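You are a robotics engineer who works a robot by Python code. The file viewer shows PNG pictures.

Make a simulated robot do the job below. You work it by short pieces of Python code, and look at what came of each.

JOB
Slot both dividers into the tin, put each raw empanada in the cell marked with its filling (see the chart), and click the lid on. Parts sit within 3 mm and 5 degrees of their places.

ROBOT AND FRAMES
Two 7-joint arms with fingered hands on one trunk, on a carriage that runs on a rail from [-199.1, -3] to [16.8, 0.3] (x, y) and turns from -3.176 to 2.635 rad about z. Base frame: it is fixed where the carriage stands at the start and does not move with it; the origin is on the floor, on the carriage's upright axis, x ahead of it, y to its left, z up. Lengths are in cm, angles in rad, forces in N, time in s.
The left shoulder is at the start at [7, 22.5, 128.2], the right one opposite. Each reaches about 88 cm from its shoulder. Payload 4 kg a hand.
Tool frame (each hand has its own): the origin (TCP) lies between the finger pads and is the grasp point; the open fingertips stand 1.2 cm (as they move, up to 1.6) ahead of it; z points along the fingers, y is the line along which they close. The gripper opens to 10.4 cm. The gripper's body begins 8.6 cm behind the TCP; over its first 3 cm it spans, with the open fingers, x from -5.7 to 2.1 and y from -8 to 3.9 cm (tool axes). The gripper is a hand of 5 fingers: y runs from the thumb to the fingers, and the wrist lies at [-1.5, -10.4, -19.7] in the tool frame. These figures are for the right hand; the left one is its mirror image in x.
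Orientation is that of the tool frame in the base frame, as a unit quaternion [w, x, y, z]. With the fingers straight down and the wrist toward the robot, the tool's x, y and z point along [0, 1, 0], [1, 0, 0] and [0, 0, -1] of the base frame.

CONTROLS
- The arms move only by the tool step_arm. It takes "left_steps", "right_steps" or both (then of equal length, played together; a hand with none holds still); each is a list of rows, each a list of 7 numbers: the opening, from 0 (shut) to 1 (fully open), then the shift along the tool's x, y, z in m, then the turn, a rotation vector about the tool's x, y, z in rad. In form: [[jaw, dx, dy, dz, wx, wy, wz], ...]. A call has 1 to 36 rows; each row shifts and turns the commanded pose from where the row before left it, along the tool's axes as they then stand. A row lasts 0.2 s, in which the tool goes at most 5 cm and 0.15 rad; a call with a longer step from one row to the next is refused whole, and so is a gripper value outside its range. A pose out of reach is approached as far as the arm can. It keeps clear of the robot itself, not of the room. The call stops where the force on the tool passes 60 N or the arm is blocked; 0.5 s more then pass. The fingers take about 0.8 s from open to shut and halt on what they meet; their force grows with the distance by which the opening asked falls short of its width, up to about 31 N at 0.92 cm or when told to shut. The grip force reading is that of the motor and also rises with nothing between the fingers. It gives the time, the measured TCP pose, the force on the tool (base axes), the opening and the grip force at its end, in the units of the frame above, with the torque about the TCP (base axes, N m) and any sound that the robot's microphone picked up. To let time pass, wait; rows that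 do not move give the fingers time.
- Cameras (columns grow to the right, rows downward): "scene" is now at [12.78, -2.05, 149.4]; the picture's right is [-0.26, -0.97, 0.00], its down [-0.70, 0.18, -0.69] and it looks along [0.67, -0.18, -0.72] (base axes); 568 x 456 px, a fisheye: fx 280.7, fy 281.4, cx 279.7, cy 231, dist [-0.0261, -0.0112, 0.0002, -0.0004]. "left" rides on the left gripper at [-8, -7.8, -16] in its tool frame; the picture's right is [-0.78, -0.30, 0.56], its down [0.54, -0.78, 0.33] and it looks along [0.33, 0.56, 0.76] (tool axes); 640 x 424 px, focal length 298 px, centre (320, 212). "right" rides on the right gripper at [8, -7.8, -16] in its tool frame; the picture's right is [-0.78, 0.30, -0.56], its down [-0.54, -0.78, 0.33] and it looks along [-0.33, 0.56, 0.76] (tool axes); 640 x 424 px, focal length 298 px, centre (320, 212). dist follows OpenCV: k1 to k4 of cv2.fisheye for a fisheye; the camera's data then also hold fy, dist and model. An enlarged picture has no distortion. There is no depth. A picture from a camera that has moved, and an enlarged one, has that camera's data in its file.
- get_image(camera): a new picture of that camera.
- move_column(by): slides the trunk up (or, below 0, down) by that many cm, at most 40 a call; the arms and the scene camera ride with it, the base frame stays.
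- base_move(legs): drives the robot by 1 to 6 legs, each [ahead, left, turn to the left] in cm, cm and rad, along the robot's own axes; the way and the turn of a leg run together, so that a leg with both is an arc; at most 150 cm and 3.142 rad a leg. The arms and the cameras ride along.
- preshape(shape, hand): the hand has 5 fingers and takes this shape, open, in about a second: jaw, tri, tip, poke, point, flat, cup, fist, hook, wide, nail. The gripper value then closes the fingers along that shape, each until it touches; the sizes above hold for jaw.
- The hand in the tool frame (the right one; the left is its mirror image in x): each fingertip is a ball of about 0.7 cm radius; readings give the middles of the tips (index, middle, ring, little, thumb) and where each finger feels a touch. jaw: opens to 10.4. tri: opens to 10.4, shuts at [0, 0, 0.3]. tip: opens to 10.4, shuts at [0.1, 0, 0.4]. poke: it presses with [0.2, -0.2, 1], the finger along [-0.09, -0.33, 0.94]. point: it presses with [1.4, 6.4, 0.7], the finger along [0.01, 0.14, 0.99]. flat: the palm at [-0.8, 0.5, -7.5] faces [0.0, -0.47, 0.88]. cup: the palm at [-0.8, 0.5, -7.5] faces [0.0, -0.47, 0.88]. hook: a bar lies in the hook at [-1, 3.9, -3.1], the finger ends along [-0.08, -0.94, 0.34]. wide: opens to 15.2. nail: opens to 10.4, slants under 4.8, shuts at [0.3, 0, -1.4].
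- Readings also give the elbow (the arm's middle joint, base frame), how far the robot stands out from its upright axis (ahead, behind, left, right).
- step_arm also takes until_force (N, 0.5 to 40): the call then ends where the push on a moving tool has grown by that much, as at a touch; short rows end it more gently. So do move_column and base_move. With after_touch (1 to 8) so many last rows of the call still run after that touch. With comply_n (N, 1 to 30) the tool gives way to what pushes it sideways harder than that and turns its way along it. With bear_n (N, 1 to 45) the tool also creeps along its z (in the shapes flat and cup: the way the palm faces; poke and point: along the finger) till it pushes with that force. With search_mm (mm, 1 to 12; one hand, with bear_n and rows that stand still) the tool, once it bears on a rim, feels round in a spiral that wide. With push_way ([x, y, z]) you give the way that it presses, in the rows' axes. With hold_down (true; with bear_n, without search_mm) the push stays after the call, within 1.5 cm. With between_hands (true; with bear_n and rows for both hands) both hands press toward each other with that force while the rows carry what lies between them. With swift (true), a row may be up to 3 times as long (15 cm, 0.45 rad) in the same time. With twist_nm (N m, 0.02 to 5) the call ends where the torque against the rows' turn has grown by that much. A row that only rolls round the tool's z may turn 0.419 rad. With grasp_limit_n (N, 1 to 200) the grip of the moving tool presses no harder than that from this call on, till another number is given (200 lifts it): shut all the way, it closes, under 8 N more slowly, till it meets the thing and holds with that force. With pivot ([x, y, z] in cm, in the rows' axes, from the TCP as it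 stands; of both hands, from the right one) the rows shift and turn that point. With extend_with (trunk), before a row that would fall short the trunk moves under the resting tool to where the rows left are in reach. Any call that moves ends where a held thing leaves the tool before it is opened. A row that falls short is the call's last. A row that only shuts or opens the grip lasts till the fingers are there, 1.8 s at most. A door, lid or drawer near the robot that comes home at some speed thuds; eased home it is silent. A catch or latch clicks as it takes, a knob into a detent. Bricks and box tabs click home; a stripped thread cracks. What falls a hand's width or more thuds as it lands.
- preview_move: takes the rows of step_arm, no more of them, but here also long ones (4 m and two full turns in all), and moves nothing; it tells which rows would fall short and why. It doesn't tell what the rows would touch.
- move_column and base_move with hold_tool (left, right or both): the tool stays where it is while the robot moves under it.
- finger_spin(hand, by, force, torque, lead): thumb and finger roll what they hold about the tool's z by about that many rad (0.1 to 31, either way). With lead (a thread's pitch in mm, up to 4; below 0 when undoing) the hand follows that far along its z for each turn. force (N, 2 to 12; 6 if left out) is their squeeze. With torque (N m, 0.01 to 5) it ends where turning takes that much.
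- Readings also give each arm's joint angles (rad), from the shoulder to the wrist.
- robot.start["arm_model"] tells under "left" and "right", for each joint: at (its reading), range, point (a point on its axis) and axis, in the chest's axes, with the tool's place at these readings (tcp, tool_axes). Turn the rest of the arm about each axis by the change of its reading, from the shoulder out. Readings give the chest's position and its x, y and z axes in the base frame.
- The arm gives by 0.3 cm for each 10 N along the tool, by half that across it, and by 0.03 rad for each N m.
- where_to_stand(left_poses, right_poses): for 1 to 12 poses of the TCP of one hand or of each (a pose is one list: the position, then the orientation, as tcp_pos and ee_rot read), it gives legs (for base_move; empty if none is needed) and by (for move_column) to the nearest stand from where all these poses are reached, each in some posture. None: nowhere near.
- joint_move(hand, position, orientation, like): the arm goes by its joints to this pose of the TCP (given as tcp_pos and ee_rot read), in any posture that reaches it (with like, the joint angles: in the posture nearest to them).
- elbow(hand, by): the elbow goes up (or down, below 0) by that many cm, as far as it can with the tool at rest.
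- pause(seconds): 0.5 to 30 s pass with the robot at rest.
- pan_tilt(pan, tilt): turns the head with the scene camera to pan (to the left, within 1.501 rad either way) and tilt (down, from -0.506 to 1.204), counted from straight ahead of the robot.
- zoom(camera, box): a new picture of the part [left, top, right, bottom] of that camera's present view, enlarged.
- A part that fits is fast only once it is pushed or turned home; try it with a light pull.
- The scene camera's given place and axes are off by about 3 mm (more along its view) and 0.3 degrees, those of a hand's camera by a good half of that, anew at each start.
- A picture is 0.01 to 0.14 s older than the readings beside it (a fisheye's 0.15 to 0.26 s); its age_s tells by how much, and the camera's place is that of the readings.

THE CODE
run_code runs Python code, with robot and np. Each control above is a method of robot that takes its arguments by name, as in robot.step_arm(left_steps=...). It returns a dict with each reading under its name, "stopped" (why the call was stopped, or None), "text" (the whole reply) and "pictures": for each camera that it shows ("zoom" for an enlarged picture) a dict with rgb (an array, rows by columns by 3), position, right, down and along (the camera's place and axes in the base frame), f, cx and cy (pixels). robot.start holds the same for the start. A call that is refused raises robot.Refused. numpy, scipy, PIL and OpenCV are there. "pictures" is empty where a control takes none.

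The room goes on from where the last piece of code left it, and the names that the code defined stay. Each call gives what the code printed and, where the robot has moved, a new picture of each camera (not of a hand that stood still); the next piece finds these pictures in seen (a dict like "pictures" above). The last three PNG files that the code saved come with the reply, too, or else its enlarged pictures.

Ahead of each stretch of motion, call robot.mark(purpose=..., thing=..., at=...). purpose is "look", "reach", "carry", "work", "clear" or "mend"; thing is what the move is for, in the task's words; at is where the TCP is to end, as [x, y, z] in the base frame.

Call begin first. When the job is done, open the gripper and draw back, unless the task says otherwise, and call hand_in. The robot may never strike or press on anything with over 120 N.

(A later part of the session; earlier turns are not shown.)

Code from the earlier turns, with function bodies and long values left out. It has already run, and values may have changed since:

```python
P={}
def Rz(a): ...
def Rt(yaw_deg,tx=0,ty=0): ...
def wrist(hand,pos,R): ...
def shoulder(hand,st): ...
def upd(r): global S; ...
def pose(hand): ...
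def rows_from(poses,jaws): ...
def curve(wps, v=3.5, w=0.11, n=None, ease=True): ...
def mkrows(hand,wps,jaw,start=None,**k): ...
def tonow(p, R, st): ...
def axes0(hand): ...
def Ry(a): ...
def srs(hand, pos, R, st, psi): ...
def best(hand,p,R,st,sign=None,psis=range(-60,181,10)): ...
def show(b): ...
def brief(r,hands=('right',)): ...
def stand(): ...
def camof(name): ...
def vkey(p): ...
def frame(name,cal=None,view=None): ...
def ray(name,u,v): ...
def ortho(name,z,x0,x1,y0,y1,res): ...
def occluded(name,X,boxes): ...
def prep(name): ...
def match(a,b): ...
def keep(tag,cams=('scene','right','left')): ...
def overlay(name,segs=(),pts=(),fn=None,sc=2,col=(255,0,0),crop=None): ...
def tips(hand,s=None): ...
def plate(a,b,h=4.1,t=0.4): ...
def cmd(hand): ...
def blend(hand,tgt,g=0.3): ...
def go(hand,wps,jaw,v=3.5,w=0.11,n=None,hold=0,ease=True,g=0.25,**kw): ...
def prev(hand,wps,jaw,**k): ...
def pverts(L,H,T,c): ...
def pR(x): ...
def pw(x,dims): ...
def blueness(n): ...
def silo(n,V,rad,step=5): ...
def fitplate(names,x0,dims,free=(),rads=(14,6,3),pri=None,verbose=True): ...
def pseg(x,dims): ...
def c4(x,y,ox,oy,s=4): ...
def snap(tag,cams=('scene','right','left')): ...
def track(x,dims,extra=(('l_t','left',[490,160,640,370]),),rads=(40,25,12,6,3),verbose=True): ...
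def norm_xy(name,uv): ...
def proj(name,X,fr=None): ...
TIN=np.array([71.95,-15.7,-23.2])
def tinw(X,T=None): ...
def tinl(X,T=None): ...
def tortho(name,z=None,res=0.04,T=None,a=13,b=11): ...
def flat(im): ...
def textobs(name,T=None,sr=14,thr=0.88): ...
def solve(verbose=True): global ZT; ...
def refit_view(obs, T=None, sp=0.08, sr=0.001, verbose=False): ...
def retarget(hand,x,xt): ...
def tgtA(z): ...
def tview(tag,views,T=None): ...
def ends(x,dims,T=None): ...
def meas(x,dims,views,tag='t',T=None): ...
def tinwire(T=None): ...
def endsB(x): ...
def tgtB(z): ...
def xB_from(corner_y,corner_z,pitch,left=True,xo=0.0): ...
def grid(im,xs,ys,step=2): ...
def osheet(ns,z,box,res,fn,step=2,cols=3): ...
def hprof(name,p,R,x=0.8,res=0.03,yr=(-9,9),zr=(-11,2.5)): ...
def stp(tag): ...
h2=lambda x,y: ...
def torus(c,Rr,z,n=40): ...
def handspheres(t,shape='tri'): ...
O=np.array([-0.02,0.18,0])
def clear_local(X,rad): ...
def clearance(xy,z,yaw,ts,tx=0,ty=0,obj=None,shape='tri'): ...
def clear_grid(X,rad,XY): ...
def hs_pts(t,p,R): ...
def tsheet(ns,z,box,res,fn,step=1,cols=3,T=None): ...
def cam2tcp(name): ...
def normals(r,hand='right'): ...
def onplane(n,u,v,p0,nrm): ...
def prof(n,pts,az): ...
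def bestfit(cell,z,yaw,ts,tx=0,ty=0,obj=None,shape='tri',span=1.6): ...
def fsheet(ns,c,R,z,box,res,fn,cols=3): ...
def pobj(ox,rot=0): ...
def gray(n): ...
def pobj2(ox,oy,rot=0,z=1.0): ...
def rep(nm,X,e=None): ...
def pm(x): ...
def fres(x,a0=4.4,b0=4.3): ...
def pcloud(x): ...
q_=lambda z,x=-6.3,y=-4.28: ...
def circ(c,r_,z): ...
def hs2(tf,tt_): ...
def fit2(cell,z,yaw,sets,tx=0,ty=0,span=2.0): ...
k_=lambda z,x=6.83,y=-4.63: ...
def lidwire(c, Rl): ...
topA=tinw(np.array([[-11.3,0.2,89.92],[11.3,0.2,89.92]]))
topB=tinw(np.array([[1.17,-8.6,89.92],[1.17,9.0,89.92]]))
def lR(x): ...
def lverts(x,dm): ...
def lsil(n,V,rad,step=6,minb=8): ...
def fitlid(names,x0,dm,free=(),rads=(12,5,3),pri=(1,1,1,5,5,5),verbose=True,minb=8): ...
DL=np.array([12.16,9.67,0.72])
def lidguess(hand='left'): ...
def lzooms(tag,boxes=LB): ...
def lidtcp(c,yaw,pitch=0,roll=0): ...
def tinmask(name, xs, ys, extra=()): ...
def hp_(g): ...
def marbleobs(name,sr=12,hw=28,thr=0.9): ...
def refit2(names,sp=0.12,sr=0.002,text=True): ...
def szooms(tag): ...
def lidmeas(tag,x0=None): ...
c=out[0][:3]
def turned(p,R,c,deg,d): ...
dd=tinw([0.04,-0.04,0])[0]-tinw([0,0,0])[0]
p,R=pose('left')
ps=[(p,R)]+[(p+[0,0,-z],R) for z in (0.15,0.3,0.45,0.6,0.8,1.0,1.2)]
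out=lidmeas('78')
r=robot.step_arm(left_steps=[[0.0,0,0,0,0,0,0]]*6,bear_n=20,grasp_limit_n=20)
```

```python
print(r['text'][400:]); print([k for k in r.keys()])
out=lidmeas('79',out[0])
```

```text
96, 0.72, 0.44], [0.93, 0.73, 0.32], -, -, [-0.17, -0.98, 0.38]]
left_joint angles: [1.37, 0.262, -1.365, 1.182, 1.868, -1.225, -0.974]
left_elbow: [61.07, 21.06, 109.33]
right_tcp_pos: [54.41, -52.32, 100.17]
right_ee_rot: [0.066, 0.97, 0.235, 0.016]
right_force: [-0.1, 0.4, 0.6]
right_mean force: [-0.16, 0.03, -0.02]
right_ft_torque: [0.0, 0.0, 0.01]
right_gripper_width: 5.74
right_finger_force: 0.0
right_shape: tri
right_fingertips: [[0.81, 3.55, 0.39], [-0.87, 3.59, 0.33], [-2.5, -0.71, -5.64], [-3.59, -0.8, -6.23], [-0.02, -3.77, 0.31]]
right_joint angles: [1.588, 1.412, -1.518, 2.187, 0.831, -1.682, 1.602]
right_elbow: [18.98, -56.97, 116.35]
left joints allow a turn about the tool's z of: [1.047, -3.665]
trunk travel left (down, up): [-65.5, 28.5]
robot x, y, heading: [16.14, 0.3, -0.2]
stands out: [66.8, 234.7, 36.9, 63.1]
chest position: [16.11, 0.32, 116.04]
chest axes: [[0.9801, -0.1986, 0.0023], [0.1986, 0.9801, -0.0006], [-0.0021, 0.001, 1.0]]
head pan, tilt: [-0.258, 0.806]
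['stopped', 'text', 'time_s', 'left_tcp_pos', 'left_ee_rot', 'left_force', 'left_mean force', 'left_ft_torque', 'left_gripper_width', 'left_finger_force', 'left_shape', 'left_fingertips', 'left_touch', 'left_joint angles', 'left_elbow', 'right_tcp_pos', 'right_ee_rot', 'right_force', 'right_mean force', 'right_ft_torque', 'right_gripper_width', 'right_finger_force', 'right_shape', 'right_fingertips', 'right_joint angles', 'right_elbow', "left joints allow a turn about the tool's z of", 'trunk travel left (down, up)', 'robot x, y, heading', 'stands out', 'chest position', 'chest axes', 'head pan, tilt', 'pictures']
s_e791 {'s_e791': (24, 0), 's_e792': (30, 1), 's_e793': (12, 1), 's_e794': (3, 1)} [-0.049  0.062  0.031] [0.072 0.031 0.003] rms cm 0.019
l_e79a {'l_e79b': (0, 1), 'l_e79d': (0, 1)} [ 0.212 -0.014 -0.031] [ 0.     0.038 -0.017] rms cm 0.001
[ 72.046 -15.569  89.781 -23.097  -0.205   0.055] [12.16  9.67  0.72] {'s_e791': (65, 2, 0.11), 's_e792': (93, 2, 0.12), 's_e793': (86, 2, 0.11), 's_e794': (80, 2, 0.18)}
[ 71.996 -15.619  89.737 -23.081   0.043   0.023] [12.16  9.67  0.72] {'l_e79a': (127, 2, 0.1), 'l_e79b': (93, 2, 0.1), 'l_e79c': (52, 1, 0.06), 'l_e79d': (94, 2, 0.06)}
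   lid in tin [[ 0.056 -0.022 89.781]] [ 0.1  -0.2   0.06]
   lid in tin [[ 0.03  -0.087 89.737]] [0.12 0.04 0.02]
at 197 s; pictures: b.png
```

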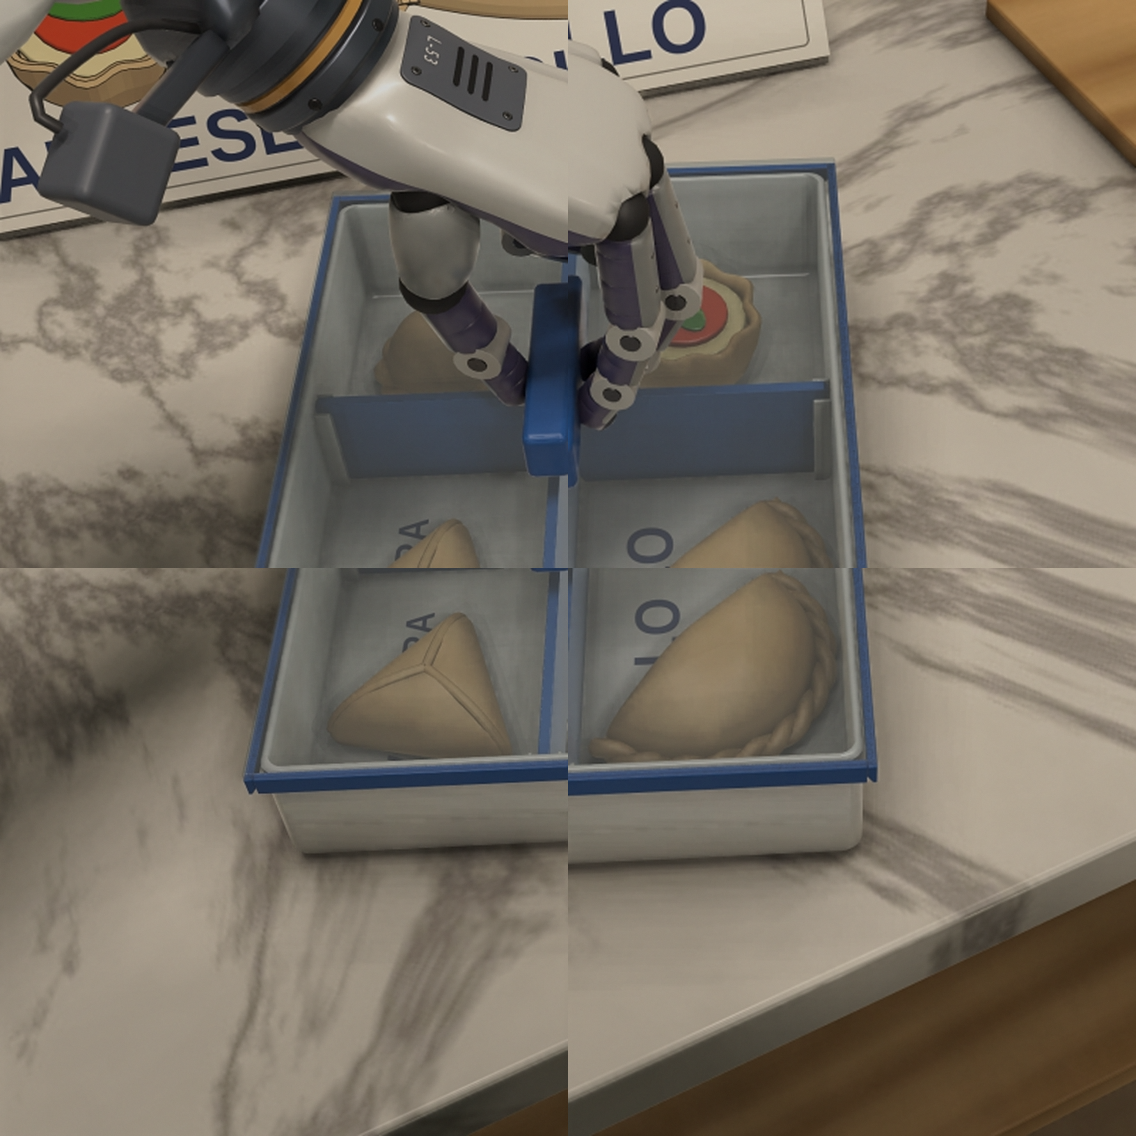

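```python
r=robot.step_arm(left_steps=[[0.0,0,0,0,0,0,0]]*7,bear_n=35,grasp_limit_n=26);brief(r,('left',));normals(r,'left')
out=lidmeas('80',out[0])
```

```text
t 198.8 stopped: None | base [16.14, 0.3, -0.2] chest z 116.0
  left [ 71.8  -15.54  91.81] ypr [-113.66   -1.34    0.87] F [2.4, 5.1, 34.7] T [0.26, 0.04, 0.04] w 1.11 grip 25.8 q [1.365, 0.258, -1.361, 1.175, 1.862, -1.222, -0.979]
   ["left joints allow a turn about the tool's z of: [1.047, -3.665]", 'heard: snap', 'left_mean force: [2.37, 3.22, 29.47]', 'left_touch: [[-0.93, 0.71, 0.55], [0.78, 0.69, 0.33], -, -, [-0.17, -1.19, 0.49]]', 'right_mean force: [0.06, -0.26, 0.17]']
    i tip [-1.03, 1.11, 0.33] touch [-0.93, 0.71, 0.55] down-angle 28
    m tip [0.8, 1.1, 0.36] touch [0.78, 0.69, 0.33] down-angle -4
    t tip [-0.07, -1.44, 0.2] touch [-0.17, -1.19, 0.49] down-angle 47
s_e801 {'s_e801': (23, 0), 's_e802': (31, 1), 's_e803': (12, 1), 's_e804': (3, 1)} [-0.063  0.064  0.052] [0.073 0.045 0.003] rms cm 0.021
l_e80a {'l_e80b': (0, 1), 'l_e80d': (0, 1)} [ 0.109 -0.042 -0.011] [ 0.011  0.027 -0.016] rms cm 0.002
[ 72.086 -15.552  89.672 -23.053  -0.229   0.048] [12.16  9.67  0.72] {'s_e801': (69, 2, 0.14), 's_e802': (93, 2, 0.14), 's_e803': (86, 2, 0.11), 's_e804': (81, 2, 0.2)}
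[ 72.026 -15.595  89.694 -22.972   0.136   0.064] [12.16  9.67  0.72] {'l_e80a': (130, 2, 0.1), 'l_e80b': (89, 2, 0.08), 'l_e80c': (53, 1, 0.06), 'l_e80d': (89, 2, 0.08)}
   lid in tin [[ 0.087  0.009 89.672]] [ 0.15 -0.23  0.05]
   lid in tin [[ 0.049 -0.053 89.694]] [0.23 0.14 0.06]
at 199 s; pictures: scene, b.png
```

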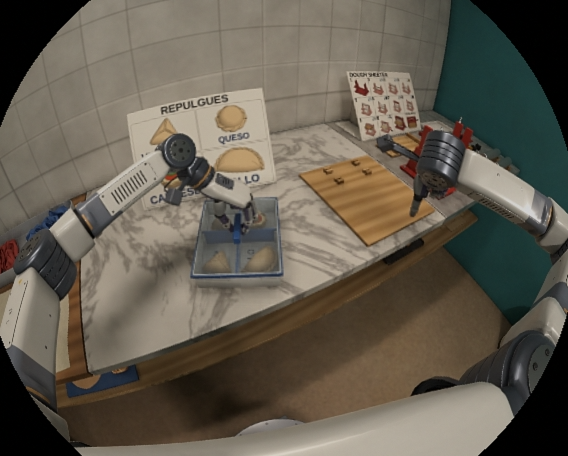

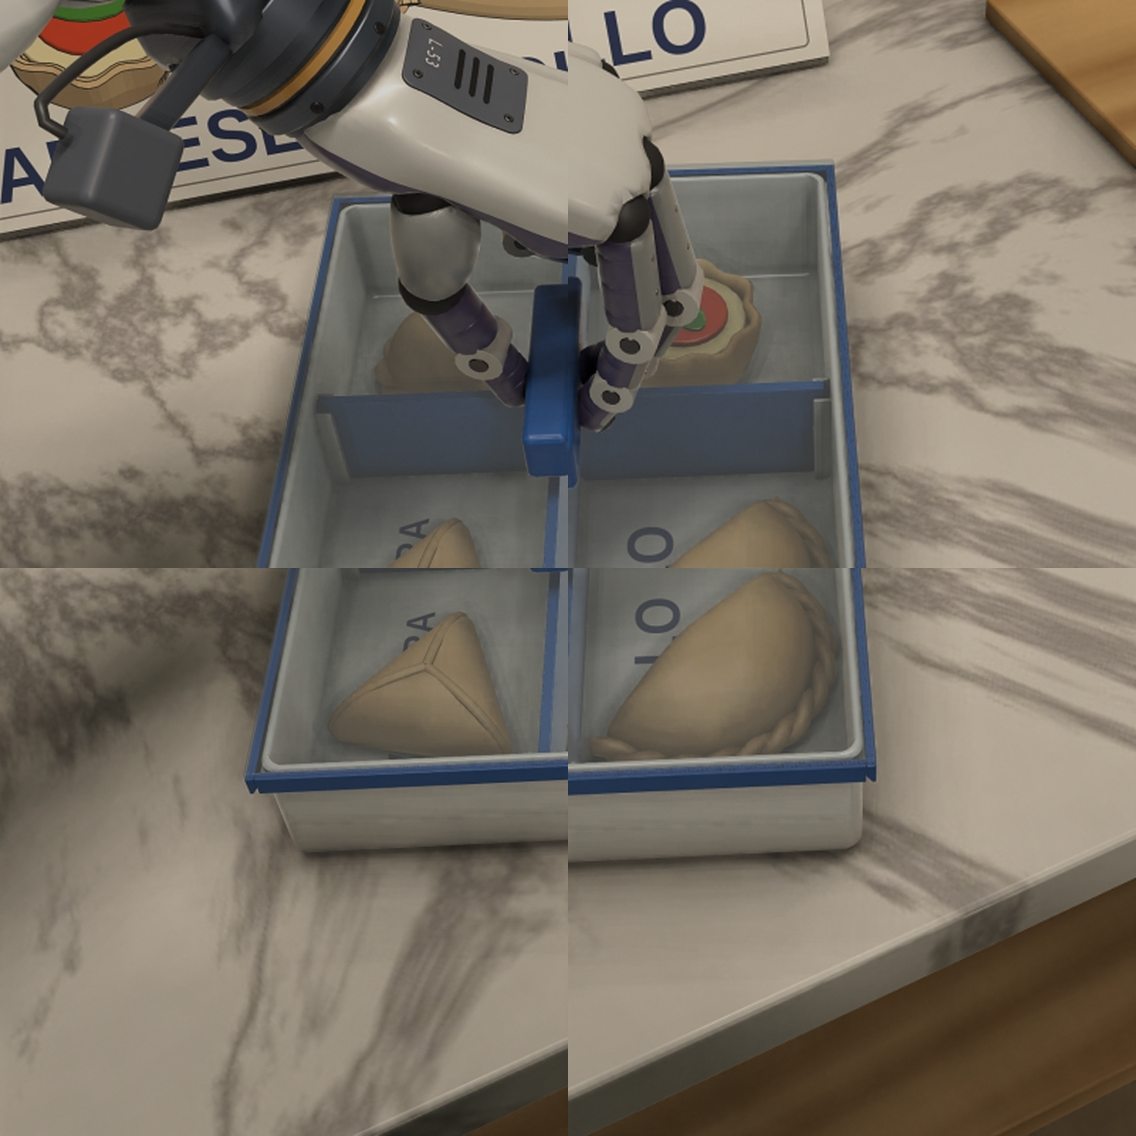

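```python
robot.mark(purpose='work',thing='lid: check with a light pull',at=[71.8,-15.5,92.1])
r=robot.step_arm(left_steps=[[0.0,0,0,0,0,0,0]]*4,bear_n=1,grasp_limit_n=15);brief(r,('left',));normals(r,'left')
```

```text
t 199.9 stopped: None | base [16.14, 0.3, -0.2] chest z 115.95
  left [ 71.81 -15.58  92.05] ypr [-113.9    -1.06   -0.01] F [-0.7, 1.5, 1.2] T [-0.01, 0.02, 0.04] w 1.12 grip 15.3 q [1.367, 0.262, -1.356, 1.187, 1.859, -1.234, -0.967]
   ["left joints allow a turn about the tool's z of: [1.047, -3.665]", 'left_mean force: [0.5, 1.79, 11.33]', 'left_touch: [[-0.83, 0.67, 0.35], [0.9, 0.62, 0.31], -, -, [0.05, -0.96, 0.29]]', 'right_mean force: [-0.03, -0.03, 0.14]']
    i tip [-0.85, 1.12, 0.44] touch [-0.83, 0.67, 0.35] down-angle -11
    m tip [0.88, 1.11, 0.26] touch [0.9, 0.62, 0.31] down-angle 6
    t tip [0.04, -1.45, 0.22] touch [0.05, -0.96, 0.29] down-angle 8
at 200 s; pictures: scene
```

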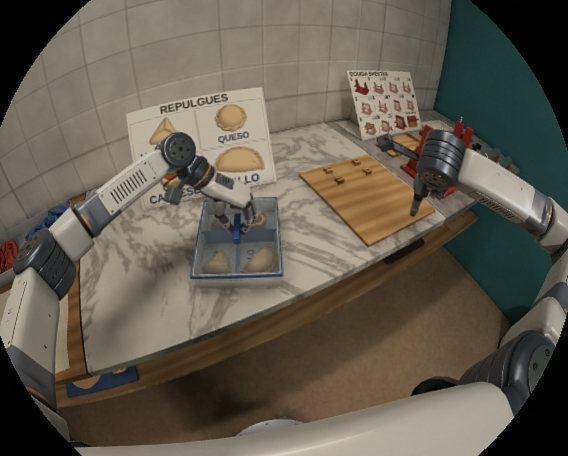

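```python
r=robot.step_arm(left_steps=[[0.0,0,0,-0.0007,0,0,0]]*7,until_force=6);brief(r,('left',));normals(r,'left')
out=lidmeas('81',out[0])
```

```text
t 201.5 stopped: None | base [16.14, 0.3, -0.2] chest z 116.02
  left [ 71.82 -15.52  92.18] ypr [-113.9    -0.9     0.19] F [-1.7, -0.3, -7.6] T [0.02, -0.03, 0.0] w 1.03 grip 15.3 q [1.368, 0.262, -1.354, 1.189, 1.859, -1.237, -0.963]
   ["left joints allow a turn about the tool's z of: [1.047, -3.665]", 'left_touch: [[-0.72, 0.68, 0.34], [0.87, 0.67, 0.26], -, -, [0.0, -0.82, 0.37]]']
    i tip [-0.76, 1.18, 0.43] touch [-0.72, 0.68, 0.34] down-angle -10
    m tip [0.83, 1.17, 0.26] touch [0.87, 0.67, 0.26] down-angle 0
    t tip [0.06, -1.44, 0.29] touch [0.0, -0.82, 0.37] down-angle 7
s_e811 {'s_e811': (22, 0), 's_e812': (30, 1), 's_e813': (12, 1), 's_e814': (3, 1)} [-0.08   0.091  0.037] [0.095 0.06  0.   ] rms cm 0.019
l_e81a {'l_e81b': (0, 1), 'l_e81d': (0, 1)} [ 0.197 -0.001 -0.037] [-0.005  0.039 -0.015] rms cm 0.001
[ 72.053 -15.537  89.718 -23.06   -0.213   0.052] [12.16  9.67  0.72] {'s_e811': (46, 2, 0.09), 's_e812': (90, 2, 0.17), 's_e813': (87, 2, 0.07), 's_e814': (82, 2, 0.17)}
[ 72.024 -15.589  89.731 -22.938   0.053   0.043] [12.16  9.67  0.72] {'l_e81a': (126, 2, 0.06), 'l_e81b': (95, 2, 0.11), 'l_e81c': (51, 1, 0.25), 'l_e81d': (95, 2, 0.08)}
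   lid in tin [[ 0.051  0.011 89.718]] [ 0.14 -0.21  0.05]
   lid in tin [[ 0.044 -0.048 89.731]] [0.26 0.05 0.04]
at 202 s; pictures: scene, b.png
```

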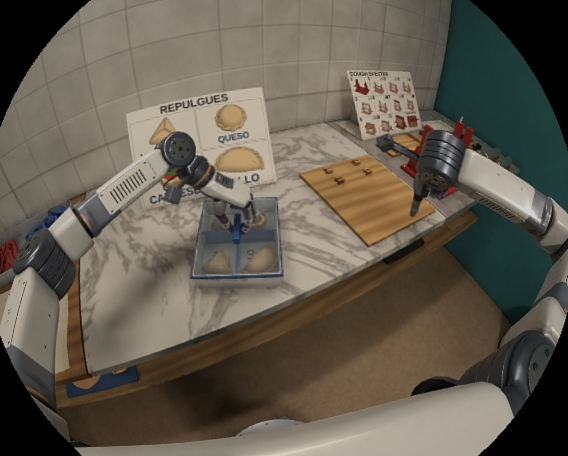

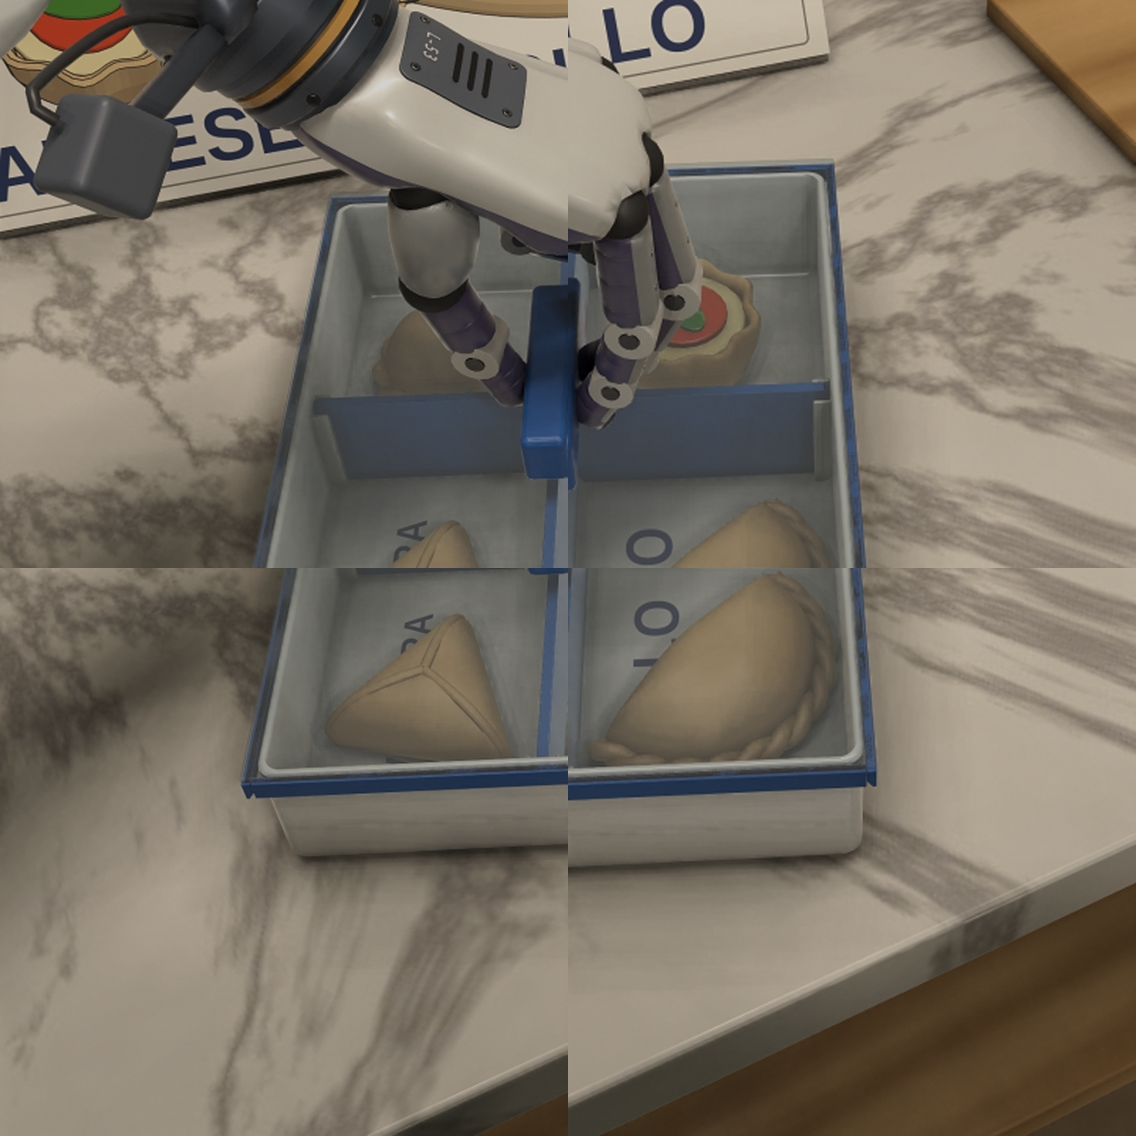

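```python
robot.mark(purpose='clear',thing='lid',at=[64,4,106])
p,R=pose('left')
r=robot.step_arm(left_steps=[[0.0,0,0,0.0025,0,0,0],[0.35,0,0,0,0,0,0]]);brief(r,('left',));normals(r,'left')
p,R=pose('left')
ps=curve([(p,R),(p+[0,0,3.0],R),(p+[-2.0,5,9.0],Rt(-98)),(np.array([64,4,106.]),Rt(-62))],v=3.0,w=0.11)
rows=rows_from(ps,np.linspace(0.4,1.0,len(ps)-1));rows+=[[1.0,0,0,0,0,0,0]]*2
print(len(rows),robot.preview_move(left_steps=rows)['text'].split('\n')[0])
r=robot.step_arm(left_steps=rows);brief(r,('left','right'))
sn=szooms('82');refit2(sn);x,_=fitlid(sn,out[0],DL);print('lid in tin',(tinl(x[:3])-O).round(3),(x[3:]-[TIN[2],0,0]).round(2))
P['s_fin']=robot.zoom(camera='scene',box=[180,185,295,300])['pictures']['zoom']
overlay('s_fin',[],fn='a.png');overlay('s_fin',tinwire()+[topA,topB],fn='b.png')
```

```text
t 203.2 stopped: None | base [16.14, 0.3, -0.2] chest z 116.03
  left [ 71.83 -15.53  92.19] ypr [-113.9    -1.15    0.13] F [-0.6, 0.8, 0.0] T [0.02, 0.04, 0.0] w 3.57 grip 0.1 q [1.367, 0.262, -1.353, 1.187, 1.859, -1.237, -0.965]
   ["left joints allow a turn about the tool's z of: [1.047, -3.665]"]
   no touch
14 every row is in reach
t 206.2 stopped: None | base [16.14, 0.3, -0.2] chest z 115.65
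  left [ 63.96   4.08 106.  ] ypr [-62.09   0.14  -0.08] F [-0.4, -0.5, -1.0] T [0.0, 0.0, -0.04] w 10.09 grip 0.3 q [1.658, 1.004, -1.328, 2.152, 1.599, -1.189, 0.312]
  right [ 54.57 -52.5   99.96] ypr [-62.87  -7.87  -0.13] F [0.1, -0.2, 0.4] T [-0.02, 0.04, 0.01] w 5.74 grip 0.0 q [1.595, 1.412, -1.511, 2.185, 0.84, -1.689, 1.593]
   ["left joints allow a turn about the tool's z of: [3.316, -3.142]", 'left_mean force: [-0.19, 0.41, 0.24]', 'right_mean force: [0.25, 0.17, 0.06]']
s_e821 {'s_e821': (25, 1), 's_e822': (31, 1), 's_e823': (16, 1), 's_e824': (1, 1)} [-0.036  0.03  -0.003] [ 0.044  0.029 -0.006] rms cm 0.034
[ 72.049 -15.549  89.738 -23.046  -0.178   0.066] [12.16  9.67  0.72] {'s_e821': (99, 2, 0.1), 's_e822': (108, 2, 0.16), 's_e823': (85, 2, 0.09), 's_e824': (80, 2, 0.2)}
lid in tin [[ 0.051 -0.002 89.738]] [ 0.15 -0.18  0.07]
at 206 s; pictures: scene, left, a.png, b.png
```

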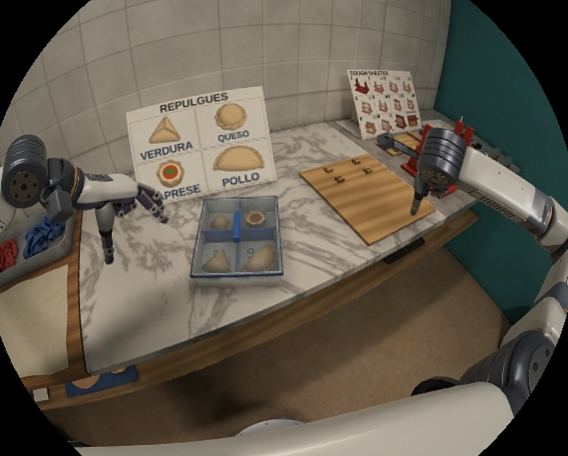

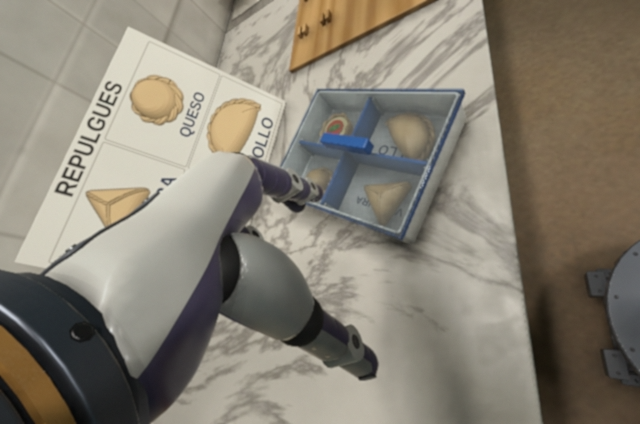

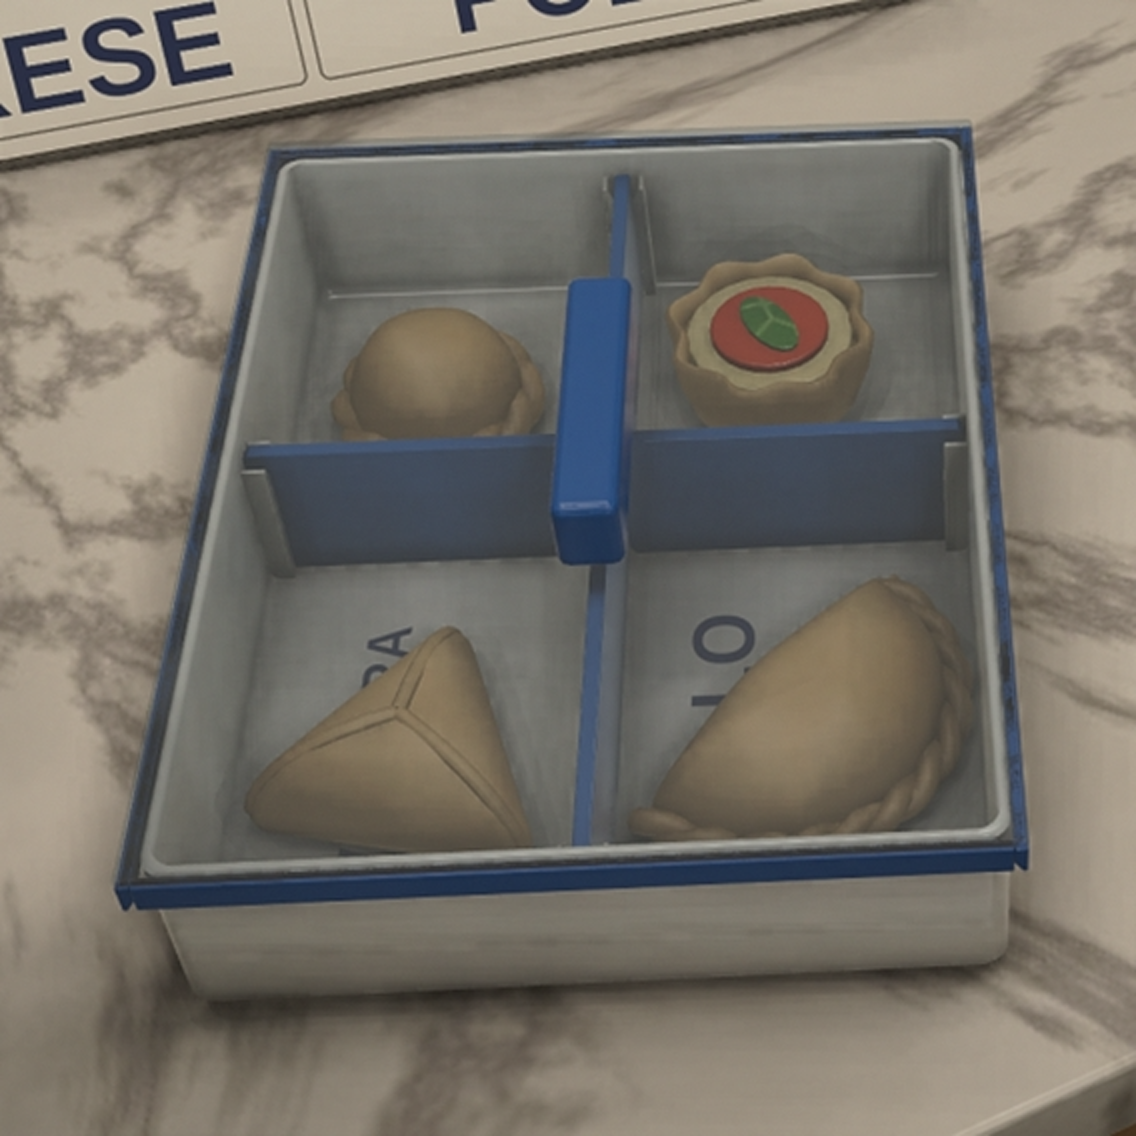

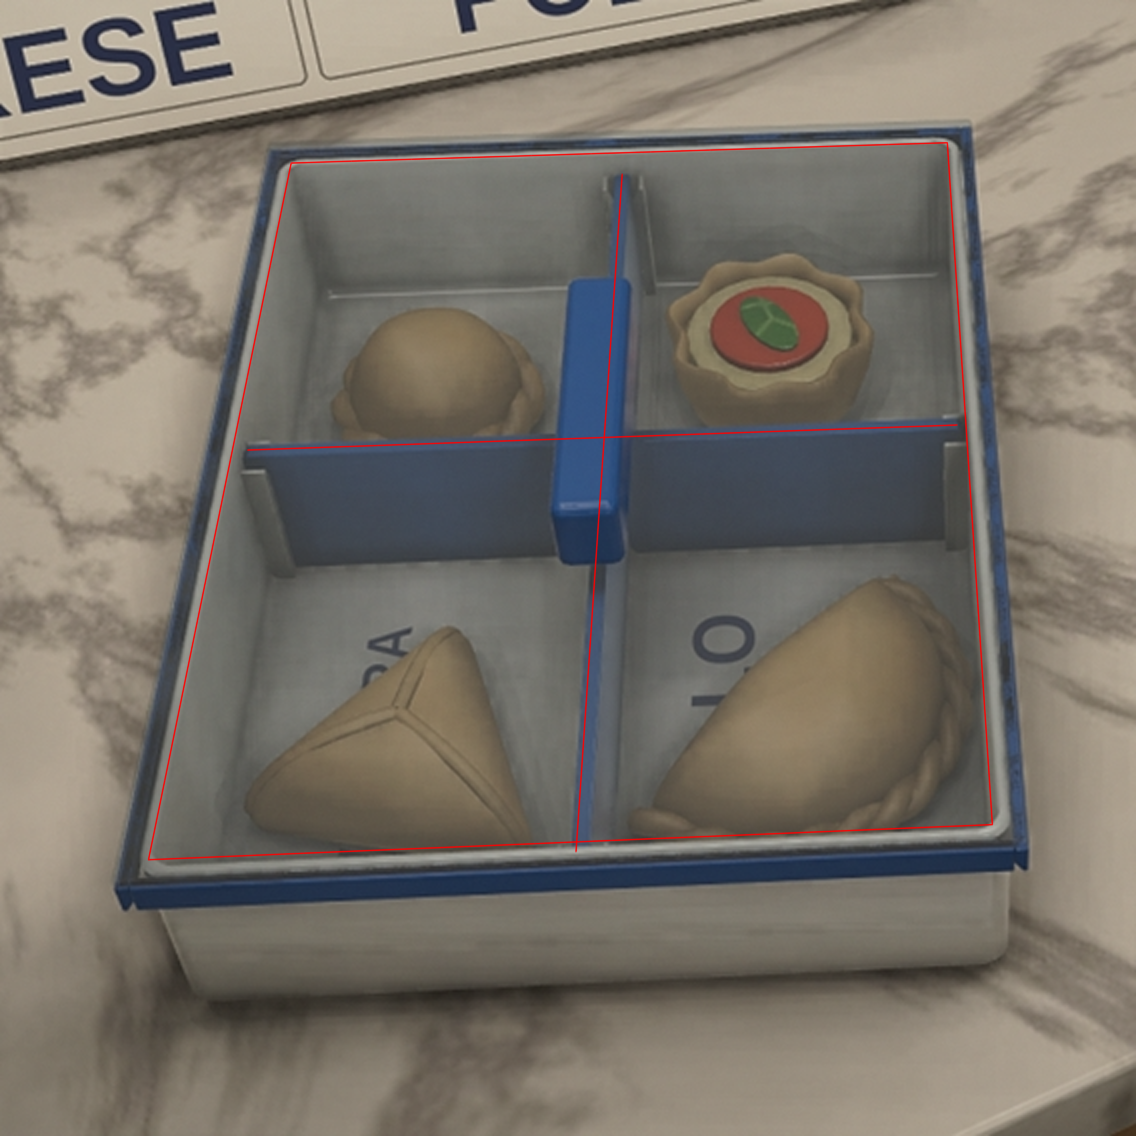

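Request:
hand_in()

```text
Handed in.
```

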